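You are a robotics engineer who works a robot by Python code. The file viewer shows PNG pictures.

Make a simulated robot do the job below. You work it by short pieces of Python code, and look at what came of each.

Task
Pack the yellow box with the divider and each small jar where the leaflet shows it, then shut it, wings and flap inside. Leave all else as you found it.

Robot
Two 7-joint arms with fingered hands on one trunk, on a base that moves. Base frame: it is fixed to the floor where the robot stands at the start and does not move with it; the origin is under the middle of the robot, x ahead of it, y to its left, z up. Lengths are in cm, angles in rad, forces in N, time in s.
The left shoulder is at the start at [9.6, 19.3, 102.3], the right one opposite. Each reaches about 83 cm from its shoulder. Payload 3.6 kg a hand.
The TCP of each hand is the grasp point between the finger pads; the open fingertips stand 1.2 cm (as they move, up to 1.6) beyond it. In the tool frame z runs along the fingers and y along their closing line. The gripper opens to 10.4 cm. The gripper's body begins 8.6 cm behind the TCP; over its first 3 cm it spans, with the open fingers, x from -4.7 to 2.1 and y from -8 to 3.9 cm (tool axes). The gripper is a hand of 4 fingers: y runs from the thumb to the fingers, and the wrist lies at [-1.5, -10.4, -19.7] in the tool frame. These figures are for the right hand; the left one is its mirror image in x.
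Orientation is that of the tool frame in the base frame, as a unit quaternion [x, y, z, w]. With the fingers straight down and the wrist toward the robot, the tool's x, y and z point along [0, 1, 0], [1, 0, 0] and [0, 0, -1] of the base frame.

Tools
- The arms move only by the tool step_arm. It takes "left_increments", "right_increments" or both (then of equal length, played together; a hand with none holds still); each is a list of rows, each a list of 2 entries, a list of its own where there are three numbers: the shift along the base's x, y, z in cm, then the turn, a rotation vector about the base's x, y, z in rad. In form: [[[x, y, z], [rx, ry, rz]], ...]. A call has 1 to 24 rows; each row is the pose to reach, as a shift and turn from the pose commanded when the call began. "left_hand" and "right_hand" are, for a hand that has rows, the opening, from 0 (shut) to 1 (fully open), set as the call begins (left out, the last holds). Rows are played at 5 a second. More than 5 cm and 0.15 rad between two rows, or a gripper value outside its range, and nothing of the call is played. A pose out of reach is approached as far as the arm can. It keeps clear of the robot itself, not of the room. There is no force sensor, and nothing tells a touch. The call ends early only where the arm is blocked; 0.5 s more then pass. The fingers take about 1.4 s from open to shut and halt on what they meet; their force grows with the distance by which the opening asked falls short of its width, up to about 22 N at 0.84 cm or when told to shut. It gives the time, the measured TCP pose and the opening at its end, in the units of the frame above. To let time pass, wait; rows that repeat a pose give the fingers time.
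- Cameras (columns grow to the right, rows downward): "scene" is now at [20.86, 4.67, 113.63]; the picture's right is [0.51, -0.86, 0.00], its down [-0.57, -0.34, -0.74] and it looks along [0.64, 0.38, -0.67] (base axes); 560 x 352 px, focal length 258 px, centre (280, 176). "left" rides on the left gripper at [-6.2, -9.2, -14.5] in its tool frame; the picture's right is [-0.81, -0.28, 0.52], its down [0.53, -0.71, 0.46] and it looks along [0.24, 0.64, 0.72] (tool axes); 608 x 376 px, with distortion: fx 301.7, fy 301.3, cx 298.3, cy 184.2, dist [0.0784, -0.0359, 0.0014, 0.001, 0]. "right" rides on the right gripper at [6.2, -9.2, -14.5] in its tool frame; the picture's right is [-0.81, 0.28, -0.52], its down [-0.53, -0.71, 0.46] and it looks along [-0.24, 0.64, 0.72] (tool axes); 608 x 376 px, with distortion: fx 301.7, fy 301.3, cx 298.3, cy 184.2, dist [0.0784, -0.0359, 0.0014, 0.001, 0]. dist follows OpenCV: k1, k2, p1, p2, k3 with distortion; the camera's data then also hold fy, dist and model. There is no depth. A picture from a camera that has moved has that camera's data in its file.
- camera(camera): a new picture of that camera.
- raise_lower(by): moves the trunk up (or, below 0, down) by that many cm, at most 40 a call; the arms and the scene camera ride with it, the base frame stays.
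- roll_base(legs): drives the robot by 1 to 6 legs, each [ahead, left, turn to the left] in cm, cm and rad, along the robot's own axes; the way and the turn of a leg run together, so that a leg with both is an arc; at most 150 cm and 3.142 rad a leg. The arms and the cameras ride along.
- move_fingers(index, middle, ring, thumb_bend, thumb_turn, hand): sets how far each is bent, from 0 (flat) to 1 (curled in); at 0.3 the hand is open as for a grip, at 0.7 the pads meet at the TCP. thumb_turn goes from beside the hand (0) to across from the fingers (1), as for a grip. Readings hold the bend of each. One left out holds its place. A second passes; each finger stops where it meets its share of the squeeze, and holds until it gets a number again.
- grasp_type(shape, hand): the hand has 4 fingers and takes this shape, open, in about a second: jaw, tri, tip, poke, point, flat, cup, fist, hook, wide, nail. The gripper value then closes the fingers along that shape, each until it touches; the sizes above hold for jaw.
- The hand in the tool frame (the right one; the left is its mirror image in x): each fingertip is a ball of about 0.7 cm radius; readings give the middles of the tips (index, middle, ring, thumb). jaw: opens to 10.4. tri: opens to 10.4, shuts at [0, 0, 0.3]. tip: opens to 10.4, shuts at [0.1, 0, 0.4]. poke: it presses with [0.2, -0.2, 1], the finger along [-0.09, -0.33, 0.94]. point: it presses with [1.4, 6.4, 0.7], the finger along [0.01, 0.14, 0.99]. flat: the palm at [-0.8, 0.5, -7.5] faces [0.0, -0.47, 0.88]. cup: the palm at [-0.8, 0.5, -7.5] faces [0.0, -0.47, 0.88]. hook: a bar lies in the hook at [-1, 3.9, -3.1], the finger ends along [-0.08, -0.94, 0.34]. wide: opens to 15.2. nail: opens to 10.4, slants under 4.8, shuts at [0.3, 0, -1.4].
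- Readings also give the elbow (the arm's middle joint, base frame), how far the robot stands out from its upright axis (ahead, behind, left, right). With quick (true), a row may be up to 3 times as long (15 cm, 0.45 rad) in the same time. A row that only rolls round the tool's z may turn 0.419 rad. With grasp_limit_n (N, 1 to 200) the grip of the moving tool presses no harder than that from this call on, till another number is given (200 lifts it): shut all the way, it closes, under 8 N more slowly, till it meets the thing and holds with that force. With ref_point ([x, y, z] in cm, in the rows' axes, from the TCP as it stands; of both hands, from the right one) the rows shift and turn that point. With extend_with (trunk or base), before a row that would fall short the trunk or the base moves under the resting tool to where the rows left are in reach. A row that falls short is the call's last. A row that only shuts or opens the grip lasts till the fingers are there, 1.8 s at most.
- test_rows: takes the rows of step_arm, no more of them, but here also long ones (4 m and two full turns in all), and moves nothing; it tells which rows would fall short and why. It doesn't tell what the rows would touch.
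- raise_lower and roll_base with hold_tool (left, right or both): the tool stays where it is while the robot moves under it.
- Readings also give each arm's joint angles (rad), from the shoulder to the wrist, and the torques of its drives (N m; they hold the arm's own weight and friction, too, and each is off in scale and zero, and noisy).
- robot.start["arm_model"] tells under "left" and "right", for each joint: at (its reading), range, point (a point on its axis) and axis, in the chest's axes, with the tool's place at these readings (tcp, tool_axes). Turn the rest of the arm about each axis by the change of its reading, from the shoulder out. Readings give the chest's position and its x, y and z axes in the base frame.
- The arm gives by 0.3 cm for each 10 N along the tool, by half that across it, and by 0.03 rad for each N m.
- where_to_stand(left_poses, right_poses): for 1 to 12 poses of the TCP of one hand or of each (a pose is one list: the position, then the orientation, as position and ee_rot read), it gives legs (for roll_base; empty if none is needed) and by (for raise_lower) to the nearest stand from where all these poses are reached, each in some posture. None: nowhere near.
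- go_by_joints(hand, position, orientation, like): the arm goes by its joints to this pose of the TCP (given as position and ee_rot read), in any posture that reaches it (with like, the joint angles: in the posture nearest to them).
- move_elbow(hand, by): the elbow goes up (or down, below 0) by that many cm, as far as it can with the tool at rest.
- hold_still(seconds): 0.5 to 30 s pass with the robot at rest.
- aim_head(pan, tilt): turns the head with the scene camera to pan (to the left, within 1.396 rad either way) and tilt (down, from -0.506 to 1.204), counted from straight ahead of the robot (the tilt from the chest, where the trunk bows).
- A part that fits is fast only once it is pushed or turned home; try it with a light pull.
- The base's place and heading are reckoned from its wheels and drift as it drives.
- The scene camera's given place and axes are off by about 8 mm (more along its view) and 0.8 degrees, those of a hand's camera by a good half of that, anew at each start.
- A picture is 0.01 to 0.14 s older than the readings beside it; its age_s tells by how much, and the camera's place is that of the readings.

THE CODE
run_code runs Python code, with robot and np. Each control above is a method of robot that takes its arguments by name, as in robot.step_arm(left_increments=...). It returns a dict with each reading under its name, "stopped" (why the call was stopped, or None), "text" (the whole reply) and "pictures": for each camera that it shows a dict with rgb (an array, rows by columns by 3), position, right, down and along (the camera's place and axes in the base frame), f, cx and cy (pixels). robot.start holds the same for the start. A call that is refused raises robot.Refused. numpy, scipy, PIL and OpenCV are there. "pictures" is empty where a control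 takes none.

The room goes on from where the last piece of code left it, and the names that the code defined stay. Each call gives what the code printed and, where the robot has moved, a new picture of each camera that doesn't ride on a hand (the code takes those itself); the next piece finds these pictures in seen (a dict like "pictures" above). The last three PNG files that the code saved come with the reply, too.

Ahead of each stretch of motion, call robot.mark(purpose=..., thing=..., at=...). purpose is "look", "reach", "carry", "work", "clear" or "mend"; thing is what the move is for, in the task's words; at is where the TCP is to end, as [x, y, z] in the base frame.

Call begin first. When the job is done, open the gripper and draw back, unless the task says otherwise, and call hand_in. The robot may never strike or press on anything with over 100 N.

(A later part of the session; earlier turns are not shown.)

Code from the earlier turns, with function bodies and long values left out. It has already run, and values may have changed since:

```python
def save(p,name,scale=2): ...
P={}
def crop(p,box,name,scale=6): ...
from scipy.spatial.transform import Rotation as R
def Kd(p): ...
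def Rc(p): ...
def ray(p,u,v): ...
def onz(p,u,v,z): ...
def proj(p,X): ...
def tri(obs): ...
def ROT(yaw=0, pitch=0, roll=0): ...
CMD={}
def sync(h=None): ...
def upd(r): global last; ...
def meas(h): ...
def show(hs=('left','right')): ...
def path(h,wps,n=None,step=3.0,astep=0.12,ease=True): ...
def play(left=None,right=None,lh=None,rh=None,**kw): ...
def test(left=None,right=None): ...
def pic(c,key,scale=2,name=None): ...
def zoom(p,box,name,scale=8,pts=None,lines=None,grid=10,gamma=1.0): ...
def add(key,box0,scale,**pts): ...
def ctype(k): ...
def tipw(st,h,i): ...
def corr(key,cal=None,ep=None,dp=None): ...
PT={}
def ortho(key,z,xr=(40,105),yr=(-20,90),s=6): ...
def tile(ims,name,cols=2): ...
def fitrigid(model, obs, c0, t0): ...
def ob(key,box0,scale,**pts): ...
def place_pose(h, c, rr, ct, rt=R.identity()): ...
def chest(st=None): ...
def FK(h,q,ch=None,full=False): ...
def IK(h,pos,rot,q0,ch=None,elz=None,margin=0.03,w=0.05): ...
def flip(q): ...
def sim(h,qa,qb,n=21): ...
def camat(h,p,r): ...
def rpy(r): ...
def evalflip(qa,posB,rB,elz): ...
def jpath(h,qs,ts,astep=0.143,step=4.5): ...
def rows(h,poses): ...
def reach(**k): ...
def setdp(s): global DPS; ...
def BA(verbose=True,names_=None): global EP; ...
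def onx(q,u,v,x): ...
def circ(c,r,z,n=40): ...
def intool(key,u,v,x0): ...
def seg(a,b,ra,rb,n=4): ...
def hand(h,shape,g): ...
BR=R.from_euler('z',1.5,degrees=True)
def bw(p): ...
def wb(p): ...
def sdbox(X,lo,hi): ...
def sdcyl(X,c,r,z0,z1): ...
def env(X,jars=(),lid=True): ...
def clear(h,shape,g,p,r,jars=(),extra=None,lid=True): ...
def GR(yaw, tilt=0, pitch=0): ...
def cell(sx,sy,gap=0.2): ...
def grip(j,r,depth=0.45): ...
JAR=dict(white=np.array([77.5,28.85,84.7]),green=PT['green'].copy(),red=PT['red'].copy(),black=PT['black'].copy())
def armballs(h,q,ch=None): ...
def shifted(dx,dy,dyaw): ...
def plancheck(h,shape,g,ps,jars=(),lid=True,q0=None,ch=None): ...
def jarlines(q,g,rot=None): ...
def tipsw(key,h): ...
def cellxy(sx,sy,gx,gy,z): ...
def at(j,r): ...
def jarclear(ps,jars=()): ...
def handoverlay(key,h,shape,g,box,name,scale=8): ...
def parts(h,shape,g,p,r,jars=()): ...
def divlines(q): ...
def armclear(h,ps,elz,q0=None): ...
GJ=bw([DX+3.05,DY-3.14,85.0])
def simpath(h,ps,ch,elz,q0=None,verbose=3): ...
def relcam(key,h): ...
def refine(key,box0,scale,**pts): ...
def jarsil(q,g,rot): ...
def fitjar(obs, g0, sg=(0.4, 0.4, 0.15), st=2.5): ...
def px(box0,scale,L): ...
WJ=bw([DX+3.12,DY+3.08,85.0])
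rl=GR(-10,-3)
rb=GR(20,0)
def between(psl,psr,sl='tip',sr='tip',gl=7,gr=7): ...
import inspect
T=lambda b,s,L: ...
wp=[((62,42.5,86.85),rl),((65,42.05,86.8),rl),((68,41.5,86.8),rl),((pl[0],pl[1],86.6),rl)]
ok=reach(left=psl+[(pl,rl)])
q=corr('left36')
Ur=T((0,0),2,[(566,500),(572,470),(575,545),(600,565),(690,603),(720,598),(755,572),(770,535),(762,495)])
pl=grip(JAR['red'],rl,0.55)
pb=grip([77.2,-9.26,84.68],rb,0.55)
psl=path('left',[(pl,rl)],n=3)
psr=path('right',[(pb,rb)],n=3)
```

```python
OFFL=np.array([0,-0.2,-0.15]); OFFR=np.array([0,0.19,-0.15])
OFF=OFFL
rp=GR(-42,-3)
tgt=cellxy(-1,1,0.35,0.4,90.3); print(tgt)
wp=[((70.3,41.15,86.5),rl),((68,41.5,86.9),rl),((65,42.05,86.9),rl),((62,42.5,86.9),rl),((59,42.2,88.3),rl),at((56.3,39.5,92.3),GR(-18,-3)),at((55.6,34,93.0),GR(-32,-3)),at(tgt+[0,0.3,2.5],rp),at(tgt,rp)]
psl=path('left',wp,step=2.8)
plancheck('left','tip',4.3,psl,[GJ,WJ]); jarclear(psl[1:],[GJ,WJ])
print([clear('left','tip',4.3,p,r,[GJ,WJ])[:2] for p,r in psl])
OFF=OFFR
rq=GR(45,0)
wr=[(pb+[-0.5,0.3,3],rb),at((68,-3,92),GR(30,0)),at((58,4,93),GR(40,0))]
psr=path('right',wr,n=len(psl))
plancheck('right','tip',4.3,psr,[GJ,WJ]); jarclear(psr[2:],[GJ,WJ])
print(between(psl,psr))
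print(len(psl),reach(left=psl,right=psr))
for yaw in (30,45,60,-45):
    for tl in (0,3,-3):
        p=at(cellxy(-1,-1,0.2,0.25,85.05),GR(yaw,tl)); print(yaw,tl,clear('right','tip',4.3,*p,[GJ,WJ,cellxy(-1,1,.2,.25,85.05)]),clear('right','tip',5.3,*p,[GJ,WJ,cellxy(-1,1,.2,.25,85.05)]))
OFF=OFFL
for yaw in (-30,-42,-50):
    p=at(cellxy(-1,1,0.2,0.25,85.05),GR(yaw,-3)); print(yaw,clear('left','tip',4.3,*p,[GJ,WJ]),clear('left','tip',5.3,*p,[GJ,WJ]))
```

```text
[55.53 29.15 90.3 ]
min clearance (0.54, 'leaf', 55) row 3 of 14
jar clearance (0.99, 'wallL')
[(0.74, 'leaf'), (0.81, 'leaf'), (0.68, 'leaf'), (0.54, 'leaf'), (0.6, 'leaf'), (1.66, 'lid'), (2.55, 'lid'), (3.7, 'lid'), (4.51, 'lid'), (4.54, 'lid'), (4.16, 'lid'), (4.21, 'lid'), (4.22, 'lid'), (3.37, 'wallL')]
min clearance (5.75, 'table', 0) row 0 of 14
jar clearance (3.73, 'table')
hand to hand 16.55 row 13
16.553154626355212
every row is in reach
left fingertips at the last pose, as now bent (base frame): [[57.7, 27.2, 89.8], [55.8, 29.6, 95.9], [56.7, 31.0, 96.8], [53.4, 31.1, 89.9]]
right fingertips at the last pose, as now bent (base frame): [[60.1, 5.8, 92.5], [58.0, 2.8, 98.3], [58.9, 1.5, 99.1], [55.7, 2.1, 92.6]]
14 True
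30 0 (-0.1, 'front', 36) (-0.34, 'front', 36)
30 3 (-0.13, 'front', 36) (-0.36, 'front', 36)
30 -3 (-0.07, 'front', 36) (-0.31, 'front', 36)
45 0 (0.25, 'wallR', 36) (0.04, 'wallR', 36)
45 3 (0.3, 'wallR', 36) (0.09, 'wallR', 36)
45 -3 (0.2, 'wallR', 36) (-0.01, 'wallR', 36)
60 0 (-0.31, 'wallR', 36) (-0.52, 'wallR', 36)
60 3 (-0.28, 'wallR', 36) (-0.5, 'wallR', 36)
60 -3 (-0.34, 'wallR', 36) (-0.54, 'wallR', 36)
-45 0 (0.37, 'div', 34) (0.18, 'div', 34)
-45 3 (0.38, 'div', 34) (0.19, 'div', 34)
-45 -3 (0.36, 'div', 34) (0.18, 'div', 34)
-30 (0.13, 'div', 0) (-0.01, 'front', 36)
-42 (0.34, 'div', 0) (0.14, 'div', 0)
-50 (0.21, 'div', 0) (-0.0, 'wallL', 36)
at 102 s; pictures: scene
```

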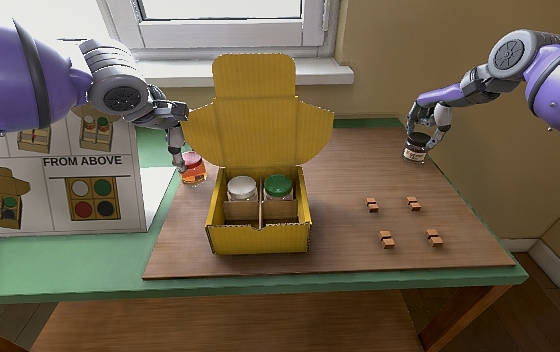

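```python
robot.mark(purpose='carry',thing='red jar',at=at(cellxy(-1,1,0.2,0.25,85.05),rp)[0].tolist())
r=play(left=psl,right=psr); show(['left','right'])
pic('left','left38'); pic('right','right38'); pic('scene','scene38')
```

```text
t 105.4 stopped None
left [55.59 28.92 90.14] rpy [  3.07   0.14 -42.09] cmd [55.68 29.03 90.15] gap 4.23 tip elbow [35.75, 61.89, 115.74] 
   q [-0.337, 2.395, 1.108, 2.107, 1.482, -0.815, 0.686] tips [[-0.02, 2.74, 0.46], [0.85, -0.17, -5.84], [2.45, -0.55, -6.61], [0.02, -3.14, 0.27]]
right [57.87  3.9  92.82] rpy [ 0.11  0.3  39.84] cmd [57.85  3.88 92.85] gap 4.34 tip elbow [30.36, -23.01, 105.1] 
   q [2.325, 1.131, -1.396, 1.963, 1.627, -1.176, 0.166] tips [[-0.03, 3.13, 0.39], [-0.92, -0.3, -5.77], [-2.54, -0.43, -6.43], [-0.03, -2.75, 0.31]]
at 105 s; pictures: scene, left38.png, right38.png, scene38.png
```

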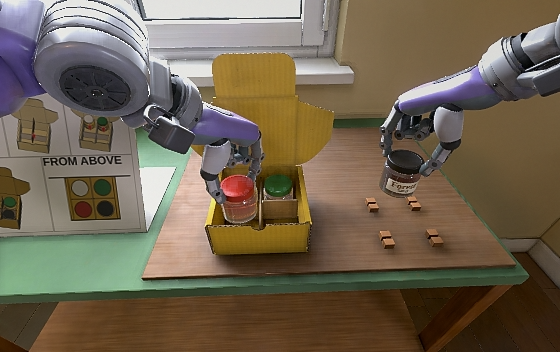

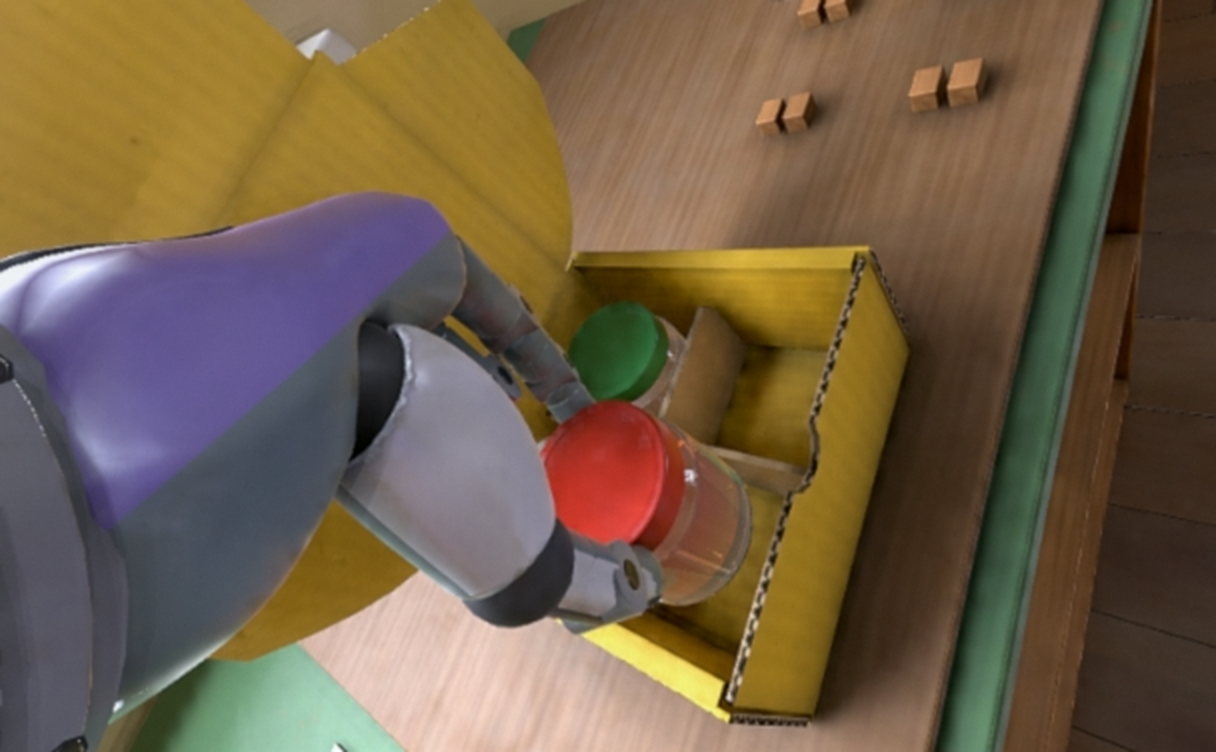

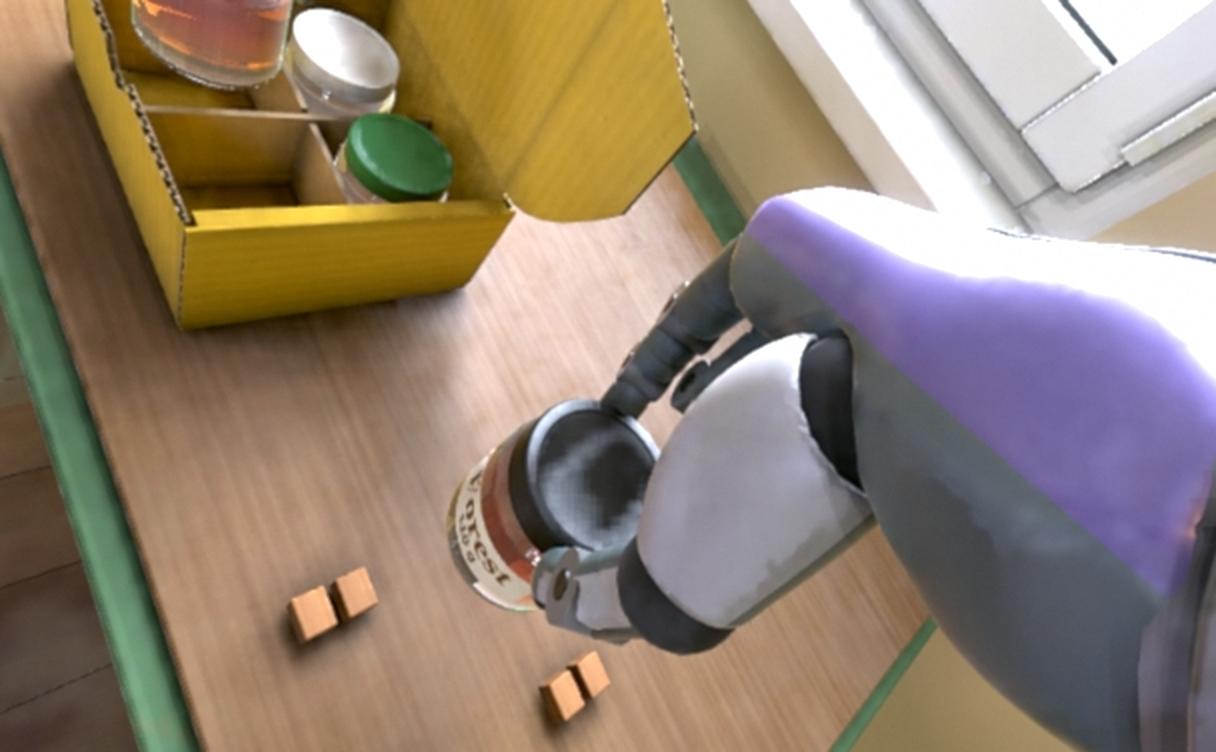

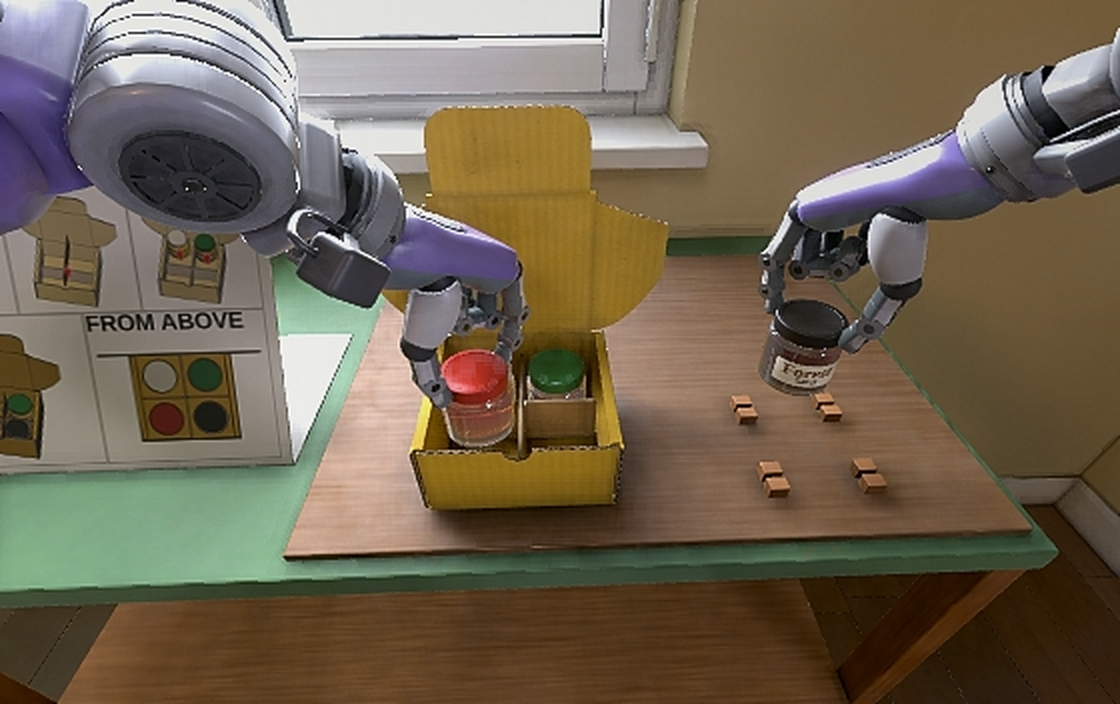

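```python
names=['wRbo','wRfo','wLfo','notchL','notchR','fbl','fbr','cross','hingeR','wingR','wingRk','lidTR']
g=tgt.copy()
q=corr('left38'); zoom(P['left38'],(260,100,480,376),'a.png',4,pts=proj(q,np.array([PT[k] for k in names])),lines=jarlines(q,g)+divlines(q),grid=20)
q=corr('right38'); zoom(P['right38'],(20,0,300,180),'b.png',4,pts=proj(q,np.array([PT[k] for k in names])),lines=jarlines(q,g)+divlines(q),grid=20)
q=corr('scene38'); zoom(P['scene38'],(190,150,330,265),'c.png',8,pts=proj(q,np.array([PT[k] for k in names])),lines=jarlines(q,g)+divlines(q),grid=20)
```

```text
at 105 s; pictures: a.png, b.png, c.png
```

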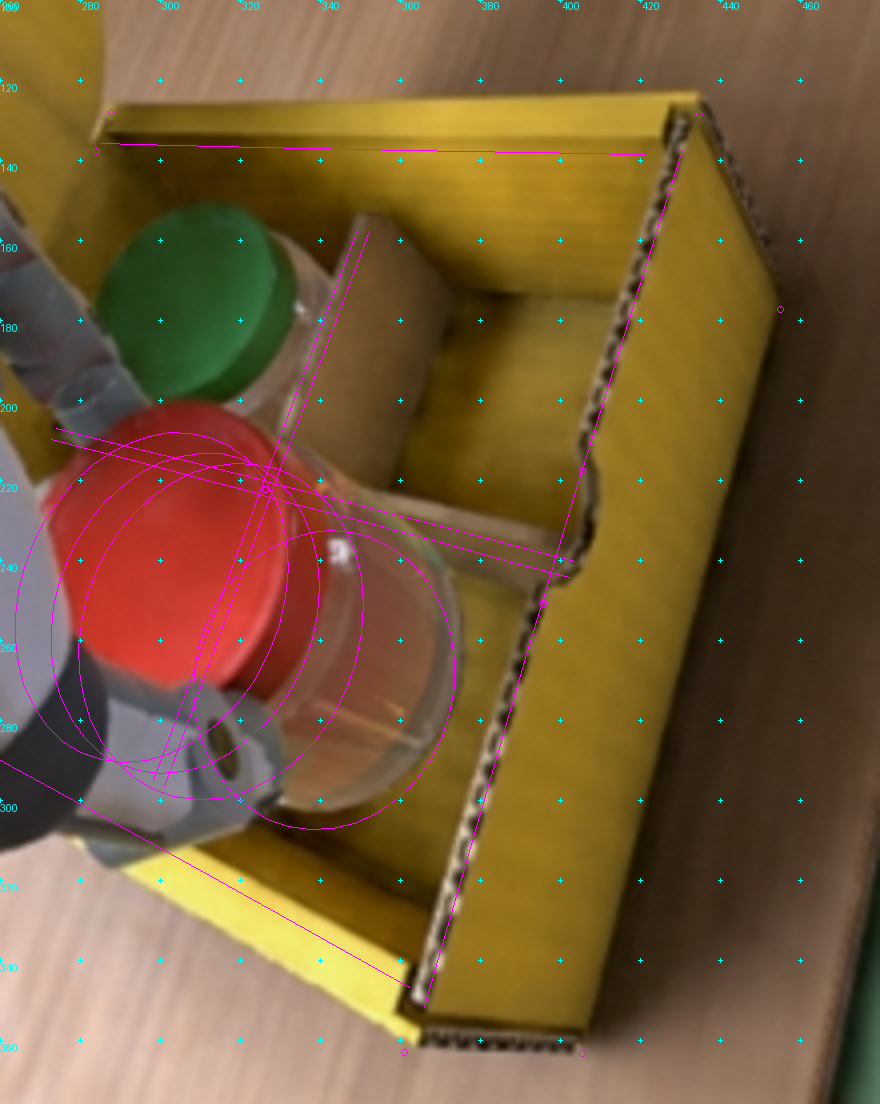

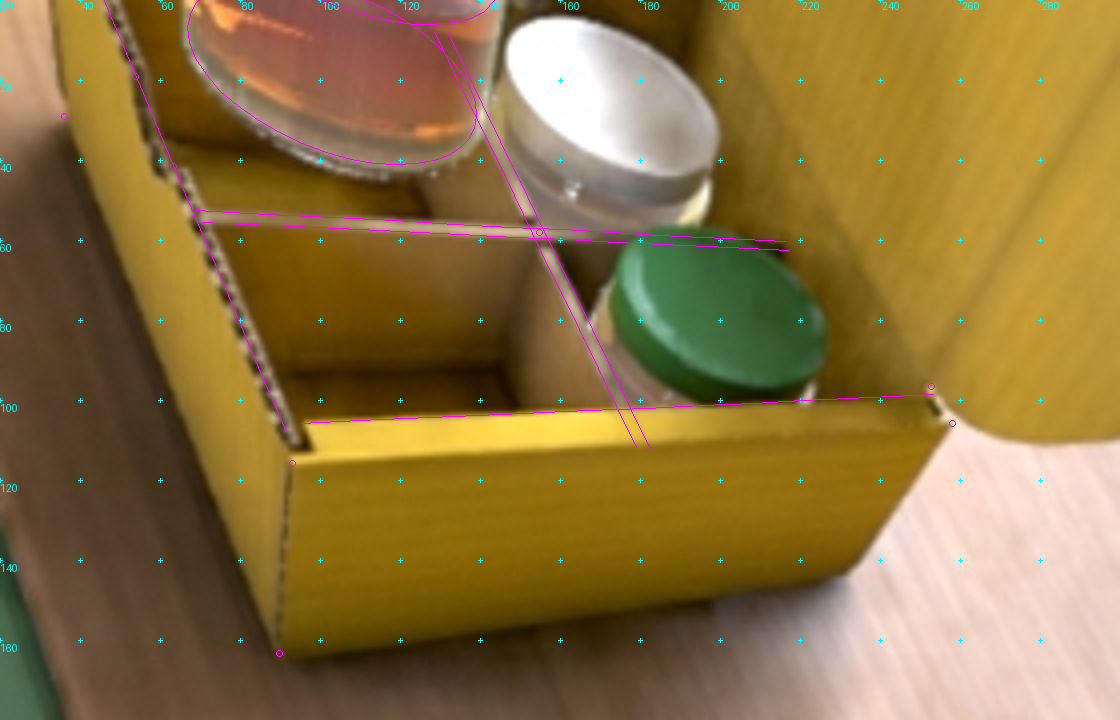

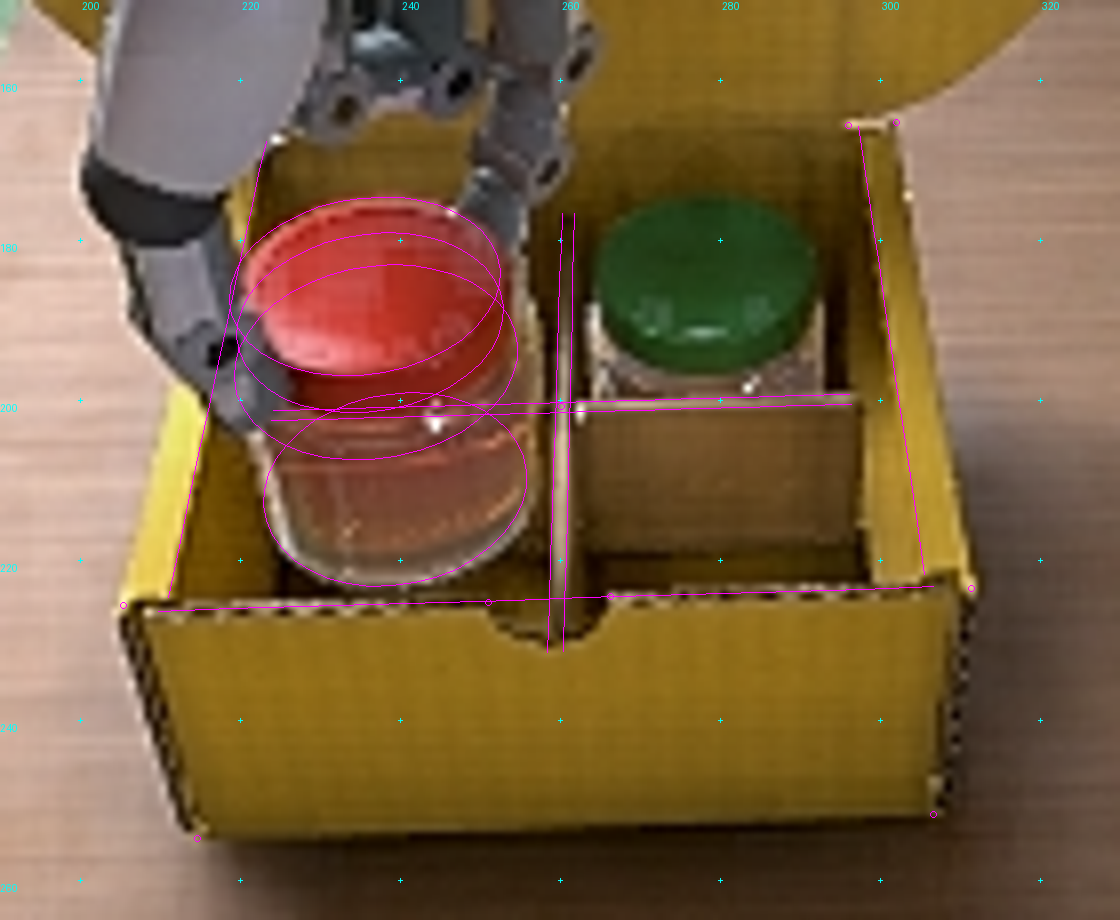

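```python
refine('left38',(260,100),4,wRbo=(109,105),wRfo=(699,94),wLfo=(412,1042),notchR=(583,452),notchL=(540,586),fbr=(780,290),fbl=(584,1040))
refine('right38',(20,0),4,wRbo=(952,424),wRfo=(292,462),fbr=(281,660),cross=(540,233),hingeR=(931,390))
obs=[('left38',T((260,100),4,[(190,400),(130,412),(250,425),(60,478),(440,565),(462,650),(445,735),(390,790),(325,810)])),
('right38',T((20,0),4,[(184,40),(205,85),(260,135),(330,170),(390,180),(450,167),(488,120),(500,40)])),
('scene38',T((190,150),8,[(385,198),(300,218),(245,280),(505,250),(540,340),(540,460),(505,545),(440,580),(370,590),(300,565),(265,500),(250,430)]))]
g,rot=fitjar(obs,tgt)
q=corr('scene38'); zoom(P['scene38'],(190,150,330,265),'c.png',8,lines=jarlines(q,g,rot)+divlines(q),grid=20)
```

```text
refine [ 0.02  0.22  0.11 -0.06  0.05  0.29] {'wRbo': [-0.1, -0.8], 'wRfo': [-0.0, 0.5], 'wLfo': [-1.4, -1.1], 'notchR': [-0.1, 0.4], 'notchL': [1.1, 0.4], 'fbr': [0.2, 1.0], 'fbl': [0.4, 0.0]}
refine [-0.   -0.01  0.01  0.04 -0.01  0.03] {'wRbo': [0.2, 0.3], 'wRfo': [0.2, 0.8], 'fbr': [-0.4, -1.1], 'cross': [-0.0, 0.3], 'hingeR': [0.0, -0.6]}
top [55.68 28.81 90.23] box [-3.01  2.86 90.23] bottom [-3.25  3.03 84.44] tilt [1.71 2.44] res [ 0.9  1.6 -0.8  0.6 -0.6 -0.1  1.7  0.9 -0.  -0.2  0.8  0.2  0.4  0.2  0.4  1.6 -0.2  0.3  0.8  1.  -0.5  0.8  0.2  0.  -0.3  0.3  0.8  0.2  0.7]
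at 105 s; pictures: c.png
```

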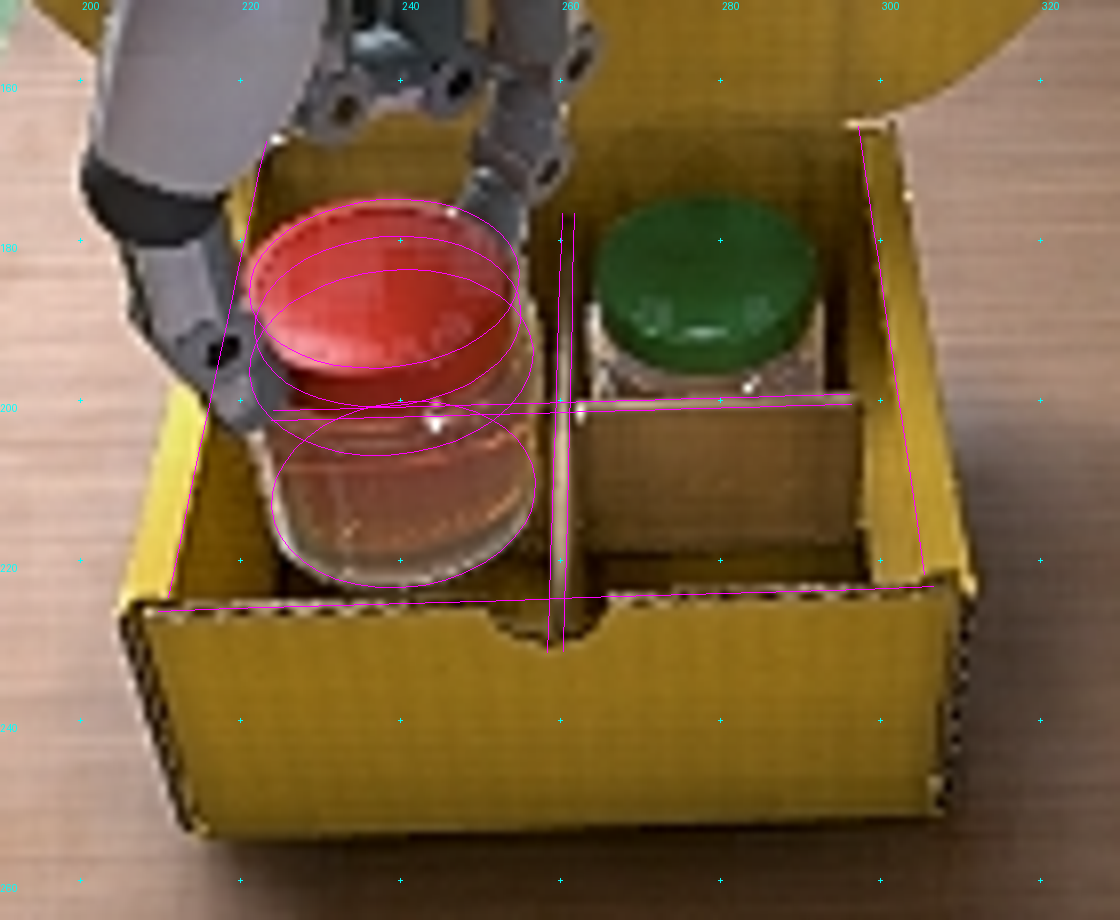

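```python
p0=CMD['left'][0].copy()
psl=path('left',[(p0+[0,0.25,-0.5],rp),(p0+[0.0,0.25,-2.5],rp),(np.r_[p0[:2]+[0.03,0.2],84.8],rp)],step=1.2)
plancheck('left','tip',4.3,psl,[GJ,WJ])
if reach(left=psl):
    robot.mark(purpose='carry',thing='red jar',at=psl[-1][0].tolist())
    r=play(left=psl); show(['left'])
    pic('left','left39'); pic('right','right39'); pic('scene','scene39')
    q=corr('scene39'); zoom(P['scene39'],(190,150,330,265),'scene39.png',8,lines=jarlines(q,cellxy(-1,1,.3,.3,85.05))+divlines(q),grid=20)
```

```text
min clearance (0.2, 'wallL', 36) row 5 of 6
every row is in reach
left fingertips at the last pose, as now bent (base frame): [[57.7, 27.4, 84.4], [55.9, 29.7, 90.6], [56.8, 31.1, 91.5], [53.4, 31.3, 84.5]]
t 107.0 stopped None
left [55.59 29.12 84.99] rpy [  3.03   0.03 -42.05] cmd [55.71 29.23 84.8 ] gap 4.28 tip elbow [36.89, 61.78, 113.36] 
   q [-0.443, 2.395, 1.059, 2.135, 1.283, -0.761, 0.796] tips [[-0.02, 2.74, 0.46], [0.85, -0.17, -5.84], [2.45, -0.55, -6.61], [0.09, -3.21, 0.36]]
at 107 s; pictures: scene, left39.png, right39.png, scene39.png
```

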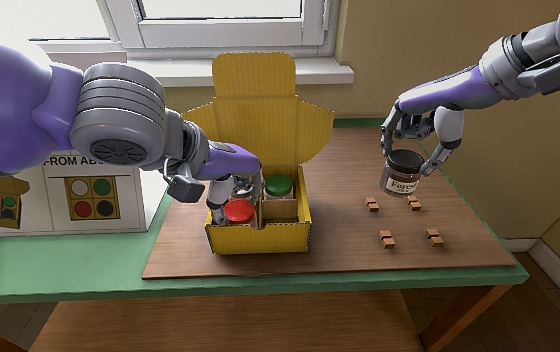

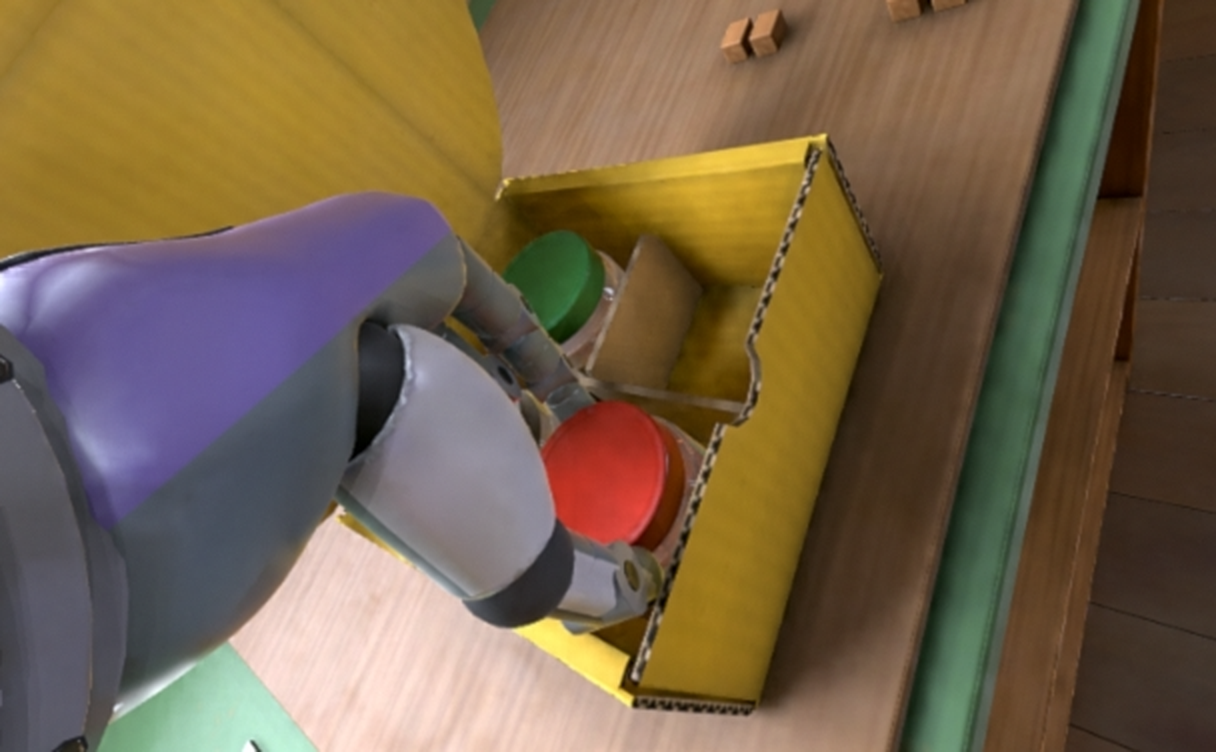

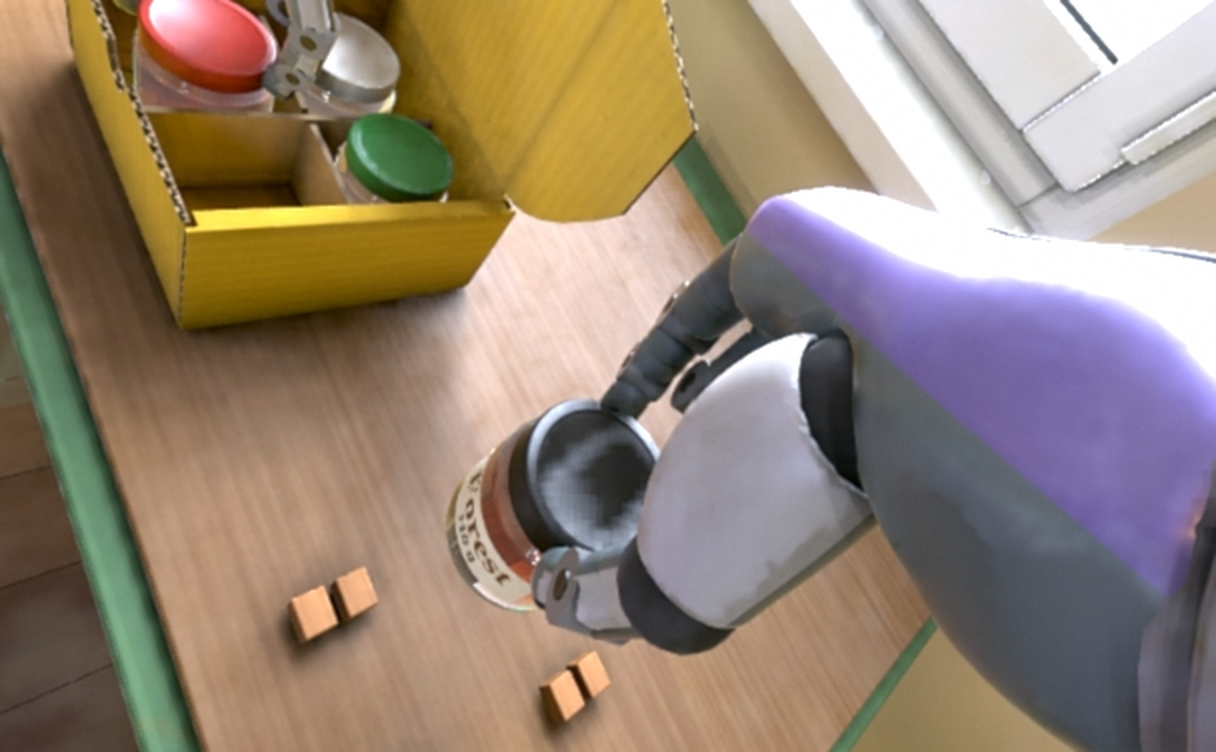

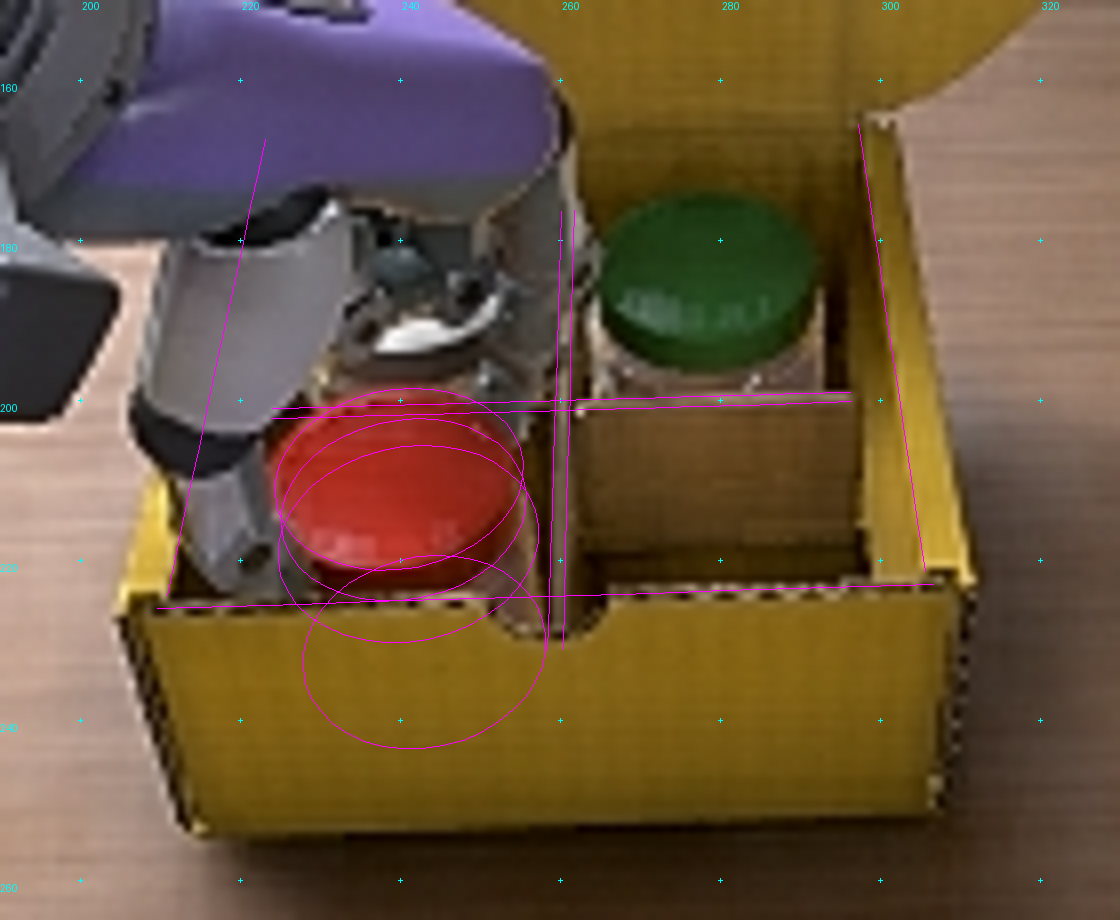

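```python
def onlid(key,U,xb=6.9):
    q=corr(key); out=[]
    for u in U:
        o,d=ray(q,*u) if len(inspect.signature(ray).parameters)==3 else ray(q,u)
        a=wb(o); b=wb(o+d)-a; out.append(a+b*(xb-a[0])/b[0])
    return np.array(out)
print({k:wb(PT[k]).round(2) for k in ['wingL','wingR','wingLk','wingRk','lidTL','lidTR','hingeL','hingeR','wLbo','wRbo','wLfo','wRfo','wLfi','wRfi','notchL','notchR']})
```

```text
{'wingL': array([ 6.71, 12.35, 96.66]), 'wingR': array([  7.12, -12.41,  96.53]), 'wingLk': array([ 7.14, 12.5 , 91.69]), 'wingRk': array([  7.01, -12.51,  91.93]), 'lidTL': array([ 6.77,  6.53, 99.55]), 'lidTR': array([ 6.81, -6.46, 99.49]), 'hingeL': array([ 6.98,  6.52, 86.04]), 'hingeR': array([ 6.95, -6.64, 86.05]), 'wLbo': array([ 7.08,  7.7 , 85.99]), 'wRbo': array([ 7.03, -7.78, 86.01]), 'wLfo': array([-6.82,  7.62, 86.13]), 'wRfo': array([-6.96, -7.68, 86.02]), 'wLfi': array([-6.59,  6.86, 86.02]), 'wRfi': array([-6.51, -6.87, 86.02]), 'notchL': array([-6.86,  1.08, 85.94]), 'notchR': array([-6.86, -1.12, 85.99])}
at 107 s; pictures: none, as the robot has not moved
```

```python
U=T((100,30),4,[(450,287),(313,338),(337,438),(370,485),(410,520),(470,541),(793,280),(937,322),(927,424),(895,470),(850,512),(800,535),(458,262),(447,130),(462,100),(500,88),(730,83),(768,97),(783,130),(781,258)])
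print(onlid('scene35',U).round(2))
U=T((0,0),2,[(440,390),(650,500),(750,488),(850,462),(930,430),(975,400),(615,0)]); print(onlid('left36',U).round(2))
U=T((0,0),2,[(697,130),(625,213),(580,222),(540,218),(512,203),(665,0)]); print(onlid('right39',U,7.0).round(2))
U=T((0,0),2,[(318,52),(338,64),(447,0),(470,0),(540,85),(562,150),(573,210),(572,255),(308,58),(230,0)]); print(onlid('left38',U,6.85).round(2))
```

```text
[[  6.9    6.68  98.58]
 [  6.9   12.38  96.59]
 [  6.9   12.53  92.01]
 [  6.9   11.67  89.6 ]
 [  6.9   10.3   87.67]
 [  6.9    7.81  86.41]
 [  6.9   -6.5   98.62]
 [  6.9  -12.36  96.76]
 [  6.9  -12.55  92.06]
 [  6.9  -11.41  89.75]
 [  6.9   -9.59  87.52]
 [  6.9   -7.36  86.28]
 [  6.9    6.22  99.56]
 [  6.9    5.83 104.3 ]
 [  6.9    5.16 105.27]
 [  6.9    3.81 105.64]
 [  6.9   -4.04 105.7 ]
 [  6.9   -5.35 105.24]
 [  6.9   -5.91 104.15]
 [  6.9   -6.01  99.5 ]]
[[ 6.9  12.2  96.75]
 [ 6.9  12.16 92.  ]
 [ 6.9  10.96 89.93]
 [ 6.9   9.24 87.87]
 [ 6.9   7.49 86.44]
 [ 6.9   6.33 86.1 ]
 [ 6.9   8.18 98.27]]
[[  7.   -12.46  96.57]
 [  7.   -12.46  91.93]
 [  7.   -11.03  89.48]
 [  7.    -9.15  87.32]
 [  7.    -7.26  86.06]
 [  7.    -8.17  98.08]]
[[  6.85  -6.51  99.41]
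 [  6.85  -6.67  98.77]
 [  6.85 -11.74  96.75]
 [  6.85 -12.56  96.02]
 [  6.85 -12.54  91.75]
 [  6.85 -11.12  89.29]
 [  6.85  -9.27  87.27]
 [  6.85  -7.42  86.2 ]
 [  6.85  -6.11  99.56]
 [  6.85  -5.87 101.9 ]]
at 107 s; pictures: none, as the robot has not moved
```

```python
HX,HZ,CY,LL=6.9,86.05,6.5,13.48
WO=np.array([(0,0),(0.9,0.25),(2.7,1.35),(4.6,3.5),(5.9,5.85),(5.9,10.6),(0,12.7)])
FO=np.array([(0,6.0),(4.7,5.87),(5.7,5.3),(6.17,4.0),(6.17,-4.0),(5.7,-5.3),(4.7,-5.87),(0,-6.0)])
LO=np.array([(0,CY),(LL,CY),(LL,-CY),(0,-CY)])
Ry=lambda a:R.from_euler('y',a,degrees=True); Rz=lambda a:R.from_euler('z',a,degrees=True)
def frames(al,tl,tr,ph):
    # each part: origin, axis u, axis v, outer normal (world)
    A=BR*Ry(-al); H=bw([HX,0,HZ]); F={}
    F['lid']=(H,A.apply([0,0,1]),A.apply([0,1,0]),A.apply([1,0,0]),LO)
    for n,s,t in (('wL',1,tl),('wR',-1,tr)):
        B=A*Rz(s*t); F[n]=(H+A.apply([0,s*CY,0]),B.apply([0,s,0]),B.apply([0,0,1]),B.apply([1,0,0]),WO)
    B=A*Ry(-ph); F['flap']=(H+A.apply([0,0,LL]),B.apply([0,0,1]),B.apply([0,1,0]),B.apply([1,0,0]),FO)
    return F
def onpart(st,n,u,v,off=0):
    o,a,b,c,_=frames(*st)[n]; return o+a*u+b*v+c*off
def lidlines(q,st):
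    L=[]
    for n,(o,a,b,c,O) in frames(*st).items():
        O2=np.vstack([O,O[:1]]); O3=np.vstack([np.linspace(O2[i],O2[i+1],4) for i in range(len(O))]); L.append(proj(q,o+np.outer(O3[:,0],a)+np.outer(O3[:,1],b)))
    return L
def sdpoly(X,fr):
    o,a,b,c,O=fr; Y=X-o; p=np.c_[Y@a,Y@b]; w=Y@c; d=np.full(len(X),1e9); cr=[]
    for i in range(len(O)):
        A_,B_=O[i],O[(i+1)%len(O)]; e=B_-A_; t=np.clip((p-A_)@e/(e@e),0,1); d=np.minimum(d,np.linalg.norm(p-A_-t[:,None]*e,axis=1)); cr.append(e[0]*(p-A_)[:,1]-e[1]*(p-A_)[:,0])
    cr=np.array(cr); ins=(cr>=0).all(0)|(cr<=0).all(0); d[ins]=0
    return np.hypot(d,w)-0.15
def clr(h,shape,g,p,r,st,jars=(),skip=(),S=None):
    S=hand(h,shape,g) if S is None else S; X=p+r.apply(S[:,:3]); D=env(X,jars,lid=False)
    for n,fr in frames(*st).items(): D[n]=sdpoly(X,fr)
    out=[]
    for k,d in D.items():
        d=d-S[:,3]
        for kk,idx in skip:
            if kk==k: d[list(idx)]=9
        out.append((round(float(d.min()),2),k,int(d.argmin())))
    return sorted(out)[:3]
def pinchw(h,st,r_,h_,psi,tilt):
    rot=GR(psi+1.5,tilt); return onpart(st,'wL' if h=='left' else 'wR',r_,h_)-rot.apply([0,0,0.35]),rot
TH=range(30,40)
for tilt in (10,20,30):
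    for th in (0,30,50,60):
        st=(0,th,0,0); p,r=pinchw('left',st,4.1,9.6,th+(8 if th else 0),tilt); print(tilt,th,p.round(1),clr('left','tip',0.3,p,r,st,skip=[('wL',[0,1,2,34,35,36])]))
```

```text
10 0 [65.1 36.9 96. ] [(0.46, 'wL', 3), (3.21, 'lid', 0), (4.14, 'flap', 5)]
10 30 [63.  36.3 96. ] [(0.45, 'wL', 3), (3.15, 'lid', 34), (3.87, 'flap', 41)]
10 50 [61.9 35.3 96. ] [(0.45, 'wL', 3), (3.15, 'lid', 34), (3.7, 'flap', 41)]
10 60 [61.5 34.7 96. ] [(0.45, 'wL', 3), (3.15, 'lid', 34), (3.6, 'flap', 41)]
20 0 [65.1 36.9 96. ] [(0.46, 'wL', 3), (3.12, 'leaf', 54), (3.2, 'lid', 0)]
20 30 [63.  36.3 96. ] [(0.41, 'wL', 3), (3.16, 'lid', 34), (4.48, 'flap', 36)]
20 50 [61.9 35.3 96. ] [(0.41, 'wL', 3), (3.16, 'lid', 34), (4.34, 'flap', 38)]
20 60 [61.5 34.7 96. ] [(0.41, 'wL', 3), (3.16, 'lid', 34), (4.25, 'flap', 38)]
30 0 [65.1 37.  96. ] [(0.46, 'wL', 3), (1.88, 'leaf', 54), (3.2, 'lid', 0)]
30 30 [62.9 36.3 96. ] [(0.38, 'wL', 3), (3.16, 'lid', 34), (4.8, 'flap', 35)]
30 50 [61.8 35.3 96. ] [(0.38, 'wL', 3), (3.16, 'lid', 34), (4.68, 'flap', 35)]
30 60 [61.4 34.7 96. ] [(0.38, 'wL', 3), (3.16, 'lid', 34), (4.61, 'flap', 35)]
at 107 s; pictures: none, as the robot has not moved
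```

```python
RJ=cellxy(-1,1,.3,.3,85.05); S0=(0,0,0,0)
p0=CMD['left'][0].copy(); pw,rw=pinchw('left',S0,4.1,9.6,0,15)
wp=[(p0+[0,0,2.2],rp),(p0+[0,0.1,5],rp),((57.3,33,96.5),GR(-25,4)),((61.5,36.3,99.6),GR(-6,12)),(pw+[-0.3,0,3.4],rw),(pw+[0,0,1.5],rw),(pw,rw)]
psl=path('left',wp,step=3.0)
for p,r in psl: print(p.round(1),clr('left','tip',4.5,p,r,S0,[GJ,WJ,RJ])[:2])
for tilt in (15,25,35):
  for mx in (45,60,75):
    turn=[pinchw('left',(0,th,0,0),4.1,9.6,th+8,15+(tilt-15)*th/mx) for th in np.linspace(0,mx,7)[1:]]
    a={'left_increments':rows('left',psl+turn)}; print(tilt,mx,robot.test_rows(**a)['text'].split('\n')[0][:200])
```

```text
[55.7 29.2 86.2] [(0.12, 'jar2', 0), (0.62, 'wallL', 35)]
[55.7 29.2 88. ] [(1.4, 'wallL', 34), (1.82, 'front', 34)]
[55.7 29.4 90.1] [(3.15, 'wallL', 34), (3.47, 'front', 34)]
[56.  30.1 92.4] [(3.85, 'flap', 54), (3.99, 'lid', 54)]
[56.6 31.6 94.7] [(3.26, 'flap', 54), (3.77, 'lid', 31)]
[57.3 33.  96.5] [(3.24, 'flap', 6), (3.26, 'lid', 6)]
[58.3 34.2 97.9] [(2.06, 'flap', 6), (2.36, 'lid', 5)]
[59.5 35.3 99. ] [(1.61, 'flap', 6), (1.81, 'wL', 1)]
[61.  36.1 99.6] [(0.97, 'wL', 0), (2.1, 'lid', 1)]
[63.2 36.7 99.6] [(1.07, 'wL', 0), (2.93, 'lid', 0)]
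[64.8 36.9 99.3] [(2.22, 'wL', 0), (3.95, 'lid', 0)]
[65.1 36.9 97.3] [(2.0, 'wL', 34), (4.08, 'lid', 0)]
[65.1 36.9 96. ] [(1.82, 'wL', 15), (3.78, 'leaf', 54)]
15 45 every row is in reach
15 60 left hand would fall short: row 19 (row 19: joint 2 at its end (1 is at the shoulder); short by 1.0 cm and 0.192 rad; another posture of the arm reaches the last pose; with extend_with the robot looks
15 75 left hand would fall short: row 18, 19 (row 18: joint 2 at its end (1 is at the shoulder); short by 1.1 cm and 0.244 rad; another posture of the arm reaches the last pose; with extend_with the robot l
25 45 every row is in reach
25 60 left hand would fall short: row 19 (row 19: joint 2, 6 at its end (1 is at the shoulder); short by 0.3 cm and 0.052 rad; another posture of the arm reaches the last pose; with extend_with the robot lo
25 75 left hand would fall short: row 18, 19 (row 18: joint 2 at its end (1 is at the shoulder); short by 0.7 cm and 0.122 rad; another posture of the arm reaches the last pose; with extend_with the robot l
35 45 every row is in reach
35 60 every row is in reach
35 75 left hand would fall short: row 19 (row 19: joint 2, 6 at its end (1 is at the shoulder); short by 1.3 cm and 0.262 rad; another posture of the arm reaches the last pose; with extend_with the robot lo
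at 107 s; pictures: scene
```

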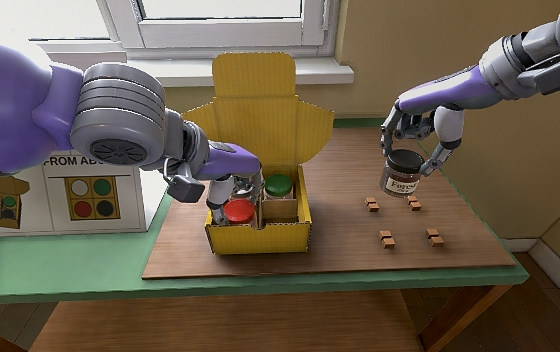

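```python
OFF=OFFR; rq=GR(45,2)
wp=[(p0+[0,0,2.2],rp),(p0+[0,0.1,5],rp),((57.0,33,96.8),GR(-25,4)),((61.0,36.5,100.3),GR(-6,12)),(pw+[-0.3,0,3.8],rw),(pw+[0,0,1.5],rw),(pw,rw)]
psl=path('left',wp,step=3.0)
tb=cellxy(-1,-1,0.35,0.4,90.3)
wr=[at((56.3,14,93.2),GR(43,1)),at(tb+[0,-0.3,2.6],rq),at(tb,rq)]
psr=[CMD['right']]*3+path('right',wr,n=len(psl)-3)
print(min(clr('left','tip',5.3,p,r,S0,[GJ,WJ])[0] for p,r in psl), min(clr('right','tip',4.3,p,r,S0,[GJ,WJ,RJ])[0] for p,r in psr)); jarclear(psr,[GJ,WJ,RJ]); between(psl,psr,gl=5,gr=4.3)
print(np.round([np.linalg.norm(b[0]-a[0]) for a,b in zip(psr,psr[1:])],1))
if reach(left=psl,right=psr):
    robot.mark(purpose='clear',thing='red jar',at=(p0+[0,0,5]).tolist())
    r=play(left=[CMD['left']]*2,lh=0.505); show(['left'])
    robot.mark(purpose='carry',thing='black jar',at=at(cellxy(-1,-1,0.3,0.3,85.05),rq)[0].tolist())
    r=play(left=psl,right=psr); show(['left','right'])
    pic('left','left40'); pic('right','right40'); pic('scene','scene40')
```

```text
(0.43, 'wallL', 35) (3.26, 'wallR', 34)
jar clearance (0.99, 'wallR')
hand to hand 9.9 row 12
[0.  0.  1.4 1.9 2.3 2.5 2.6 3.2 2.9 1.7 1.  1.7]
every row is in reach
left fingertips at the last pose, as now bent (base frame): [[67.8, 36.8, 95.6], [64.8, 39.1, 101.4], [64.5, 41.0, 101.7], [61.9, 36.7, 95.7]]
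right fingertips at the last pose, as now bent (base frame): [[57.7, 24.7, 89.8], [55.8, 21.8, 96.0], [56.7, 20.6, 96.8], [53.6, 20.6, 89.9]]
t 108.5 stopped None
left [55.71 29.04 84.86] rpy [  3.03   0.03 -42.05] cmd [55.71 29.23 84.8 ] gap 5.26 tip elbow [37.5, 62.05, 112.97] 
   q [-0.445, 2.395, 1.058, 2.135, 1.279, -0.761, 0.796] tips [[0.07, 3.34, 0.39], [0.76, -0.3, -4.83], [2.46, -0.71, -5.71], [0.07, -3.59, 0.38]]
t 111.5 stopped None
left [65.1  36.8  95.85] rpy [-14.95   0.03   1.47] cmd [65.07 36.9  95.99] gap 5.26 tip elbow [33.83, 63.39, 116.24] 
   q [-0.257, 2.33, 1.054, 1.817, 1.567, -0.915, 1.148] tips [[0.07, 3.34, 0.39], [0.81, -0.42, -4.78], [2.5, -0.79, -5.49], [0.07, -3.59, 0.38]]
right [55.45 22.6  90.25] rpy [-1.87 -0.28 44.98] cmd [55.56 22.62 90.15] gap 4.34 tip elbow [40.63, -13.1, 106.92] 
   q [2.354, 0.665, -1.497, 2.046, 1.339, -1.152, 0.663] tips [[-0.03, 3.13, 0.39], [-0.92, -0.3, -5.77], [-2.54, -0.43, -6.43], [-0.03, -2.75, 0.31]]
at 112 s; pictures: scene, left40.png, right40.png, scene40.png
```

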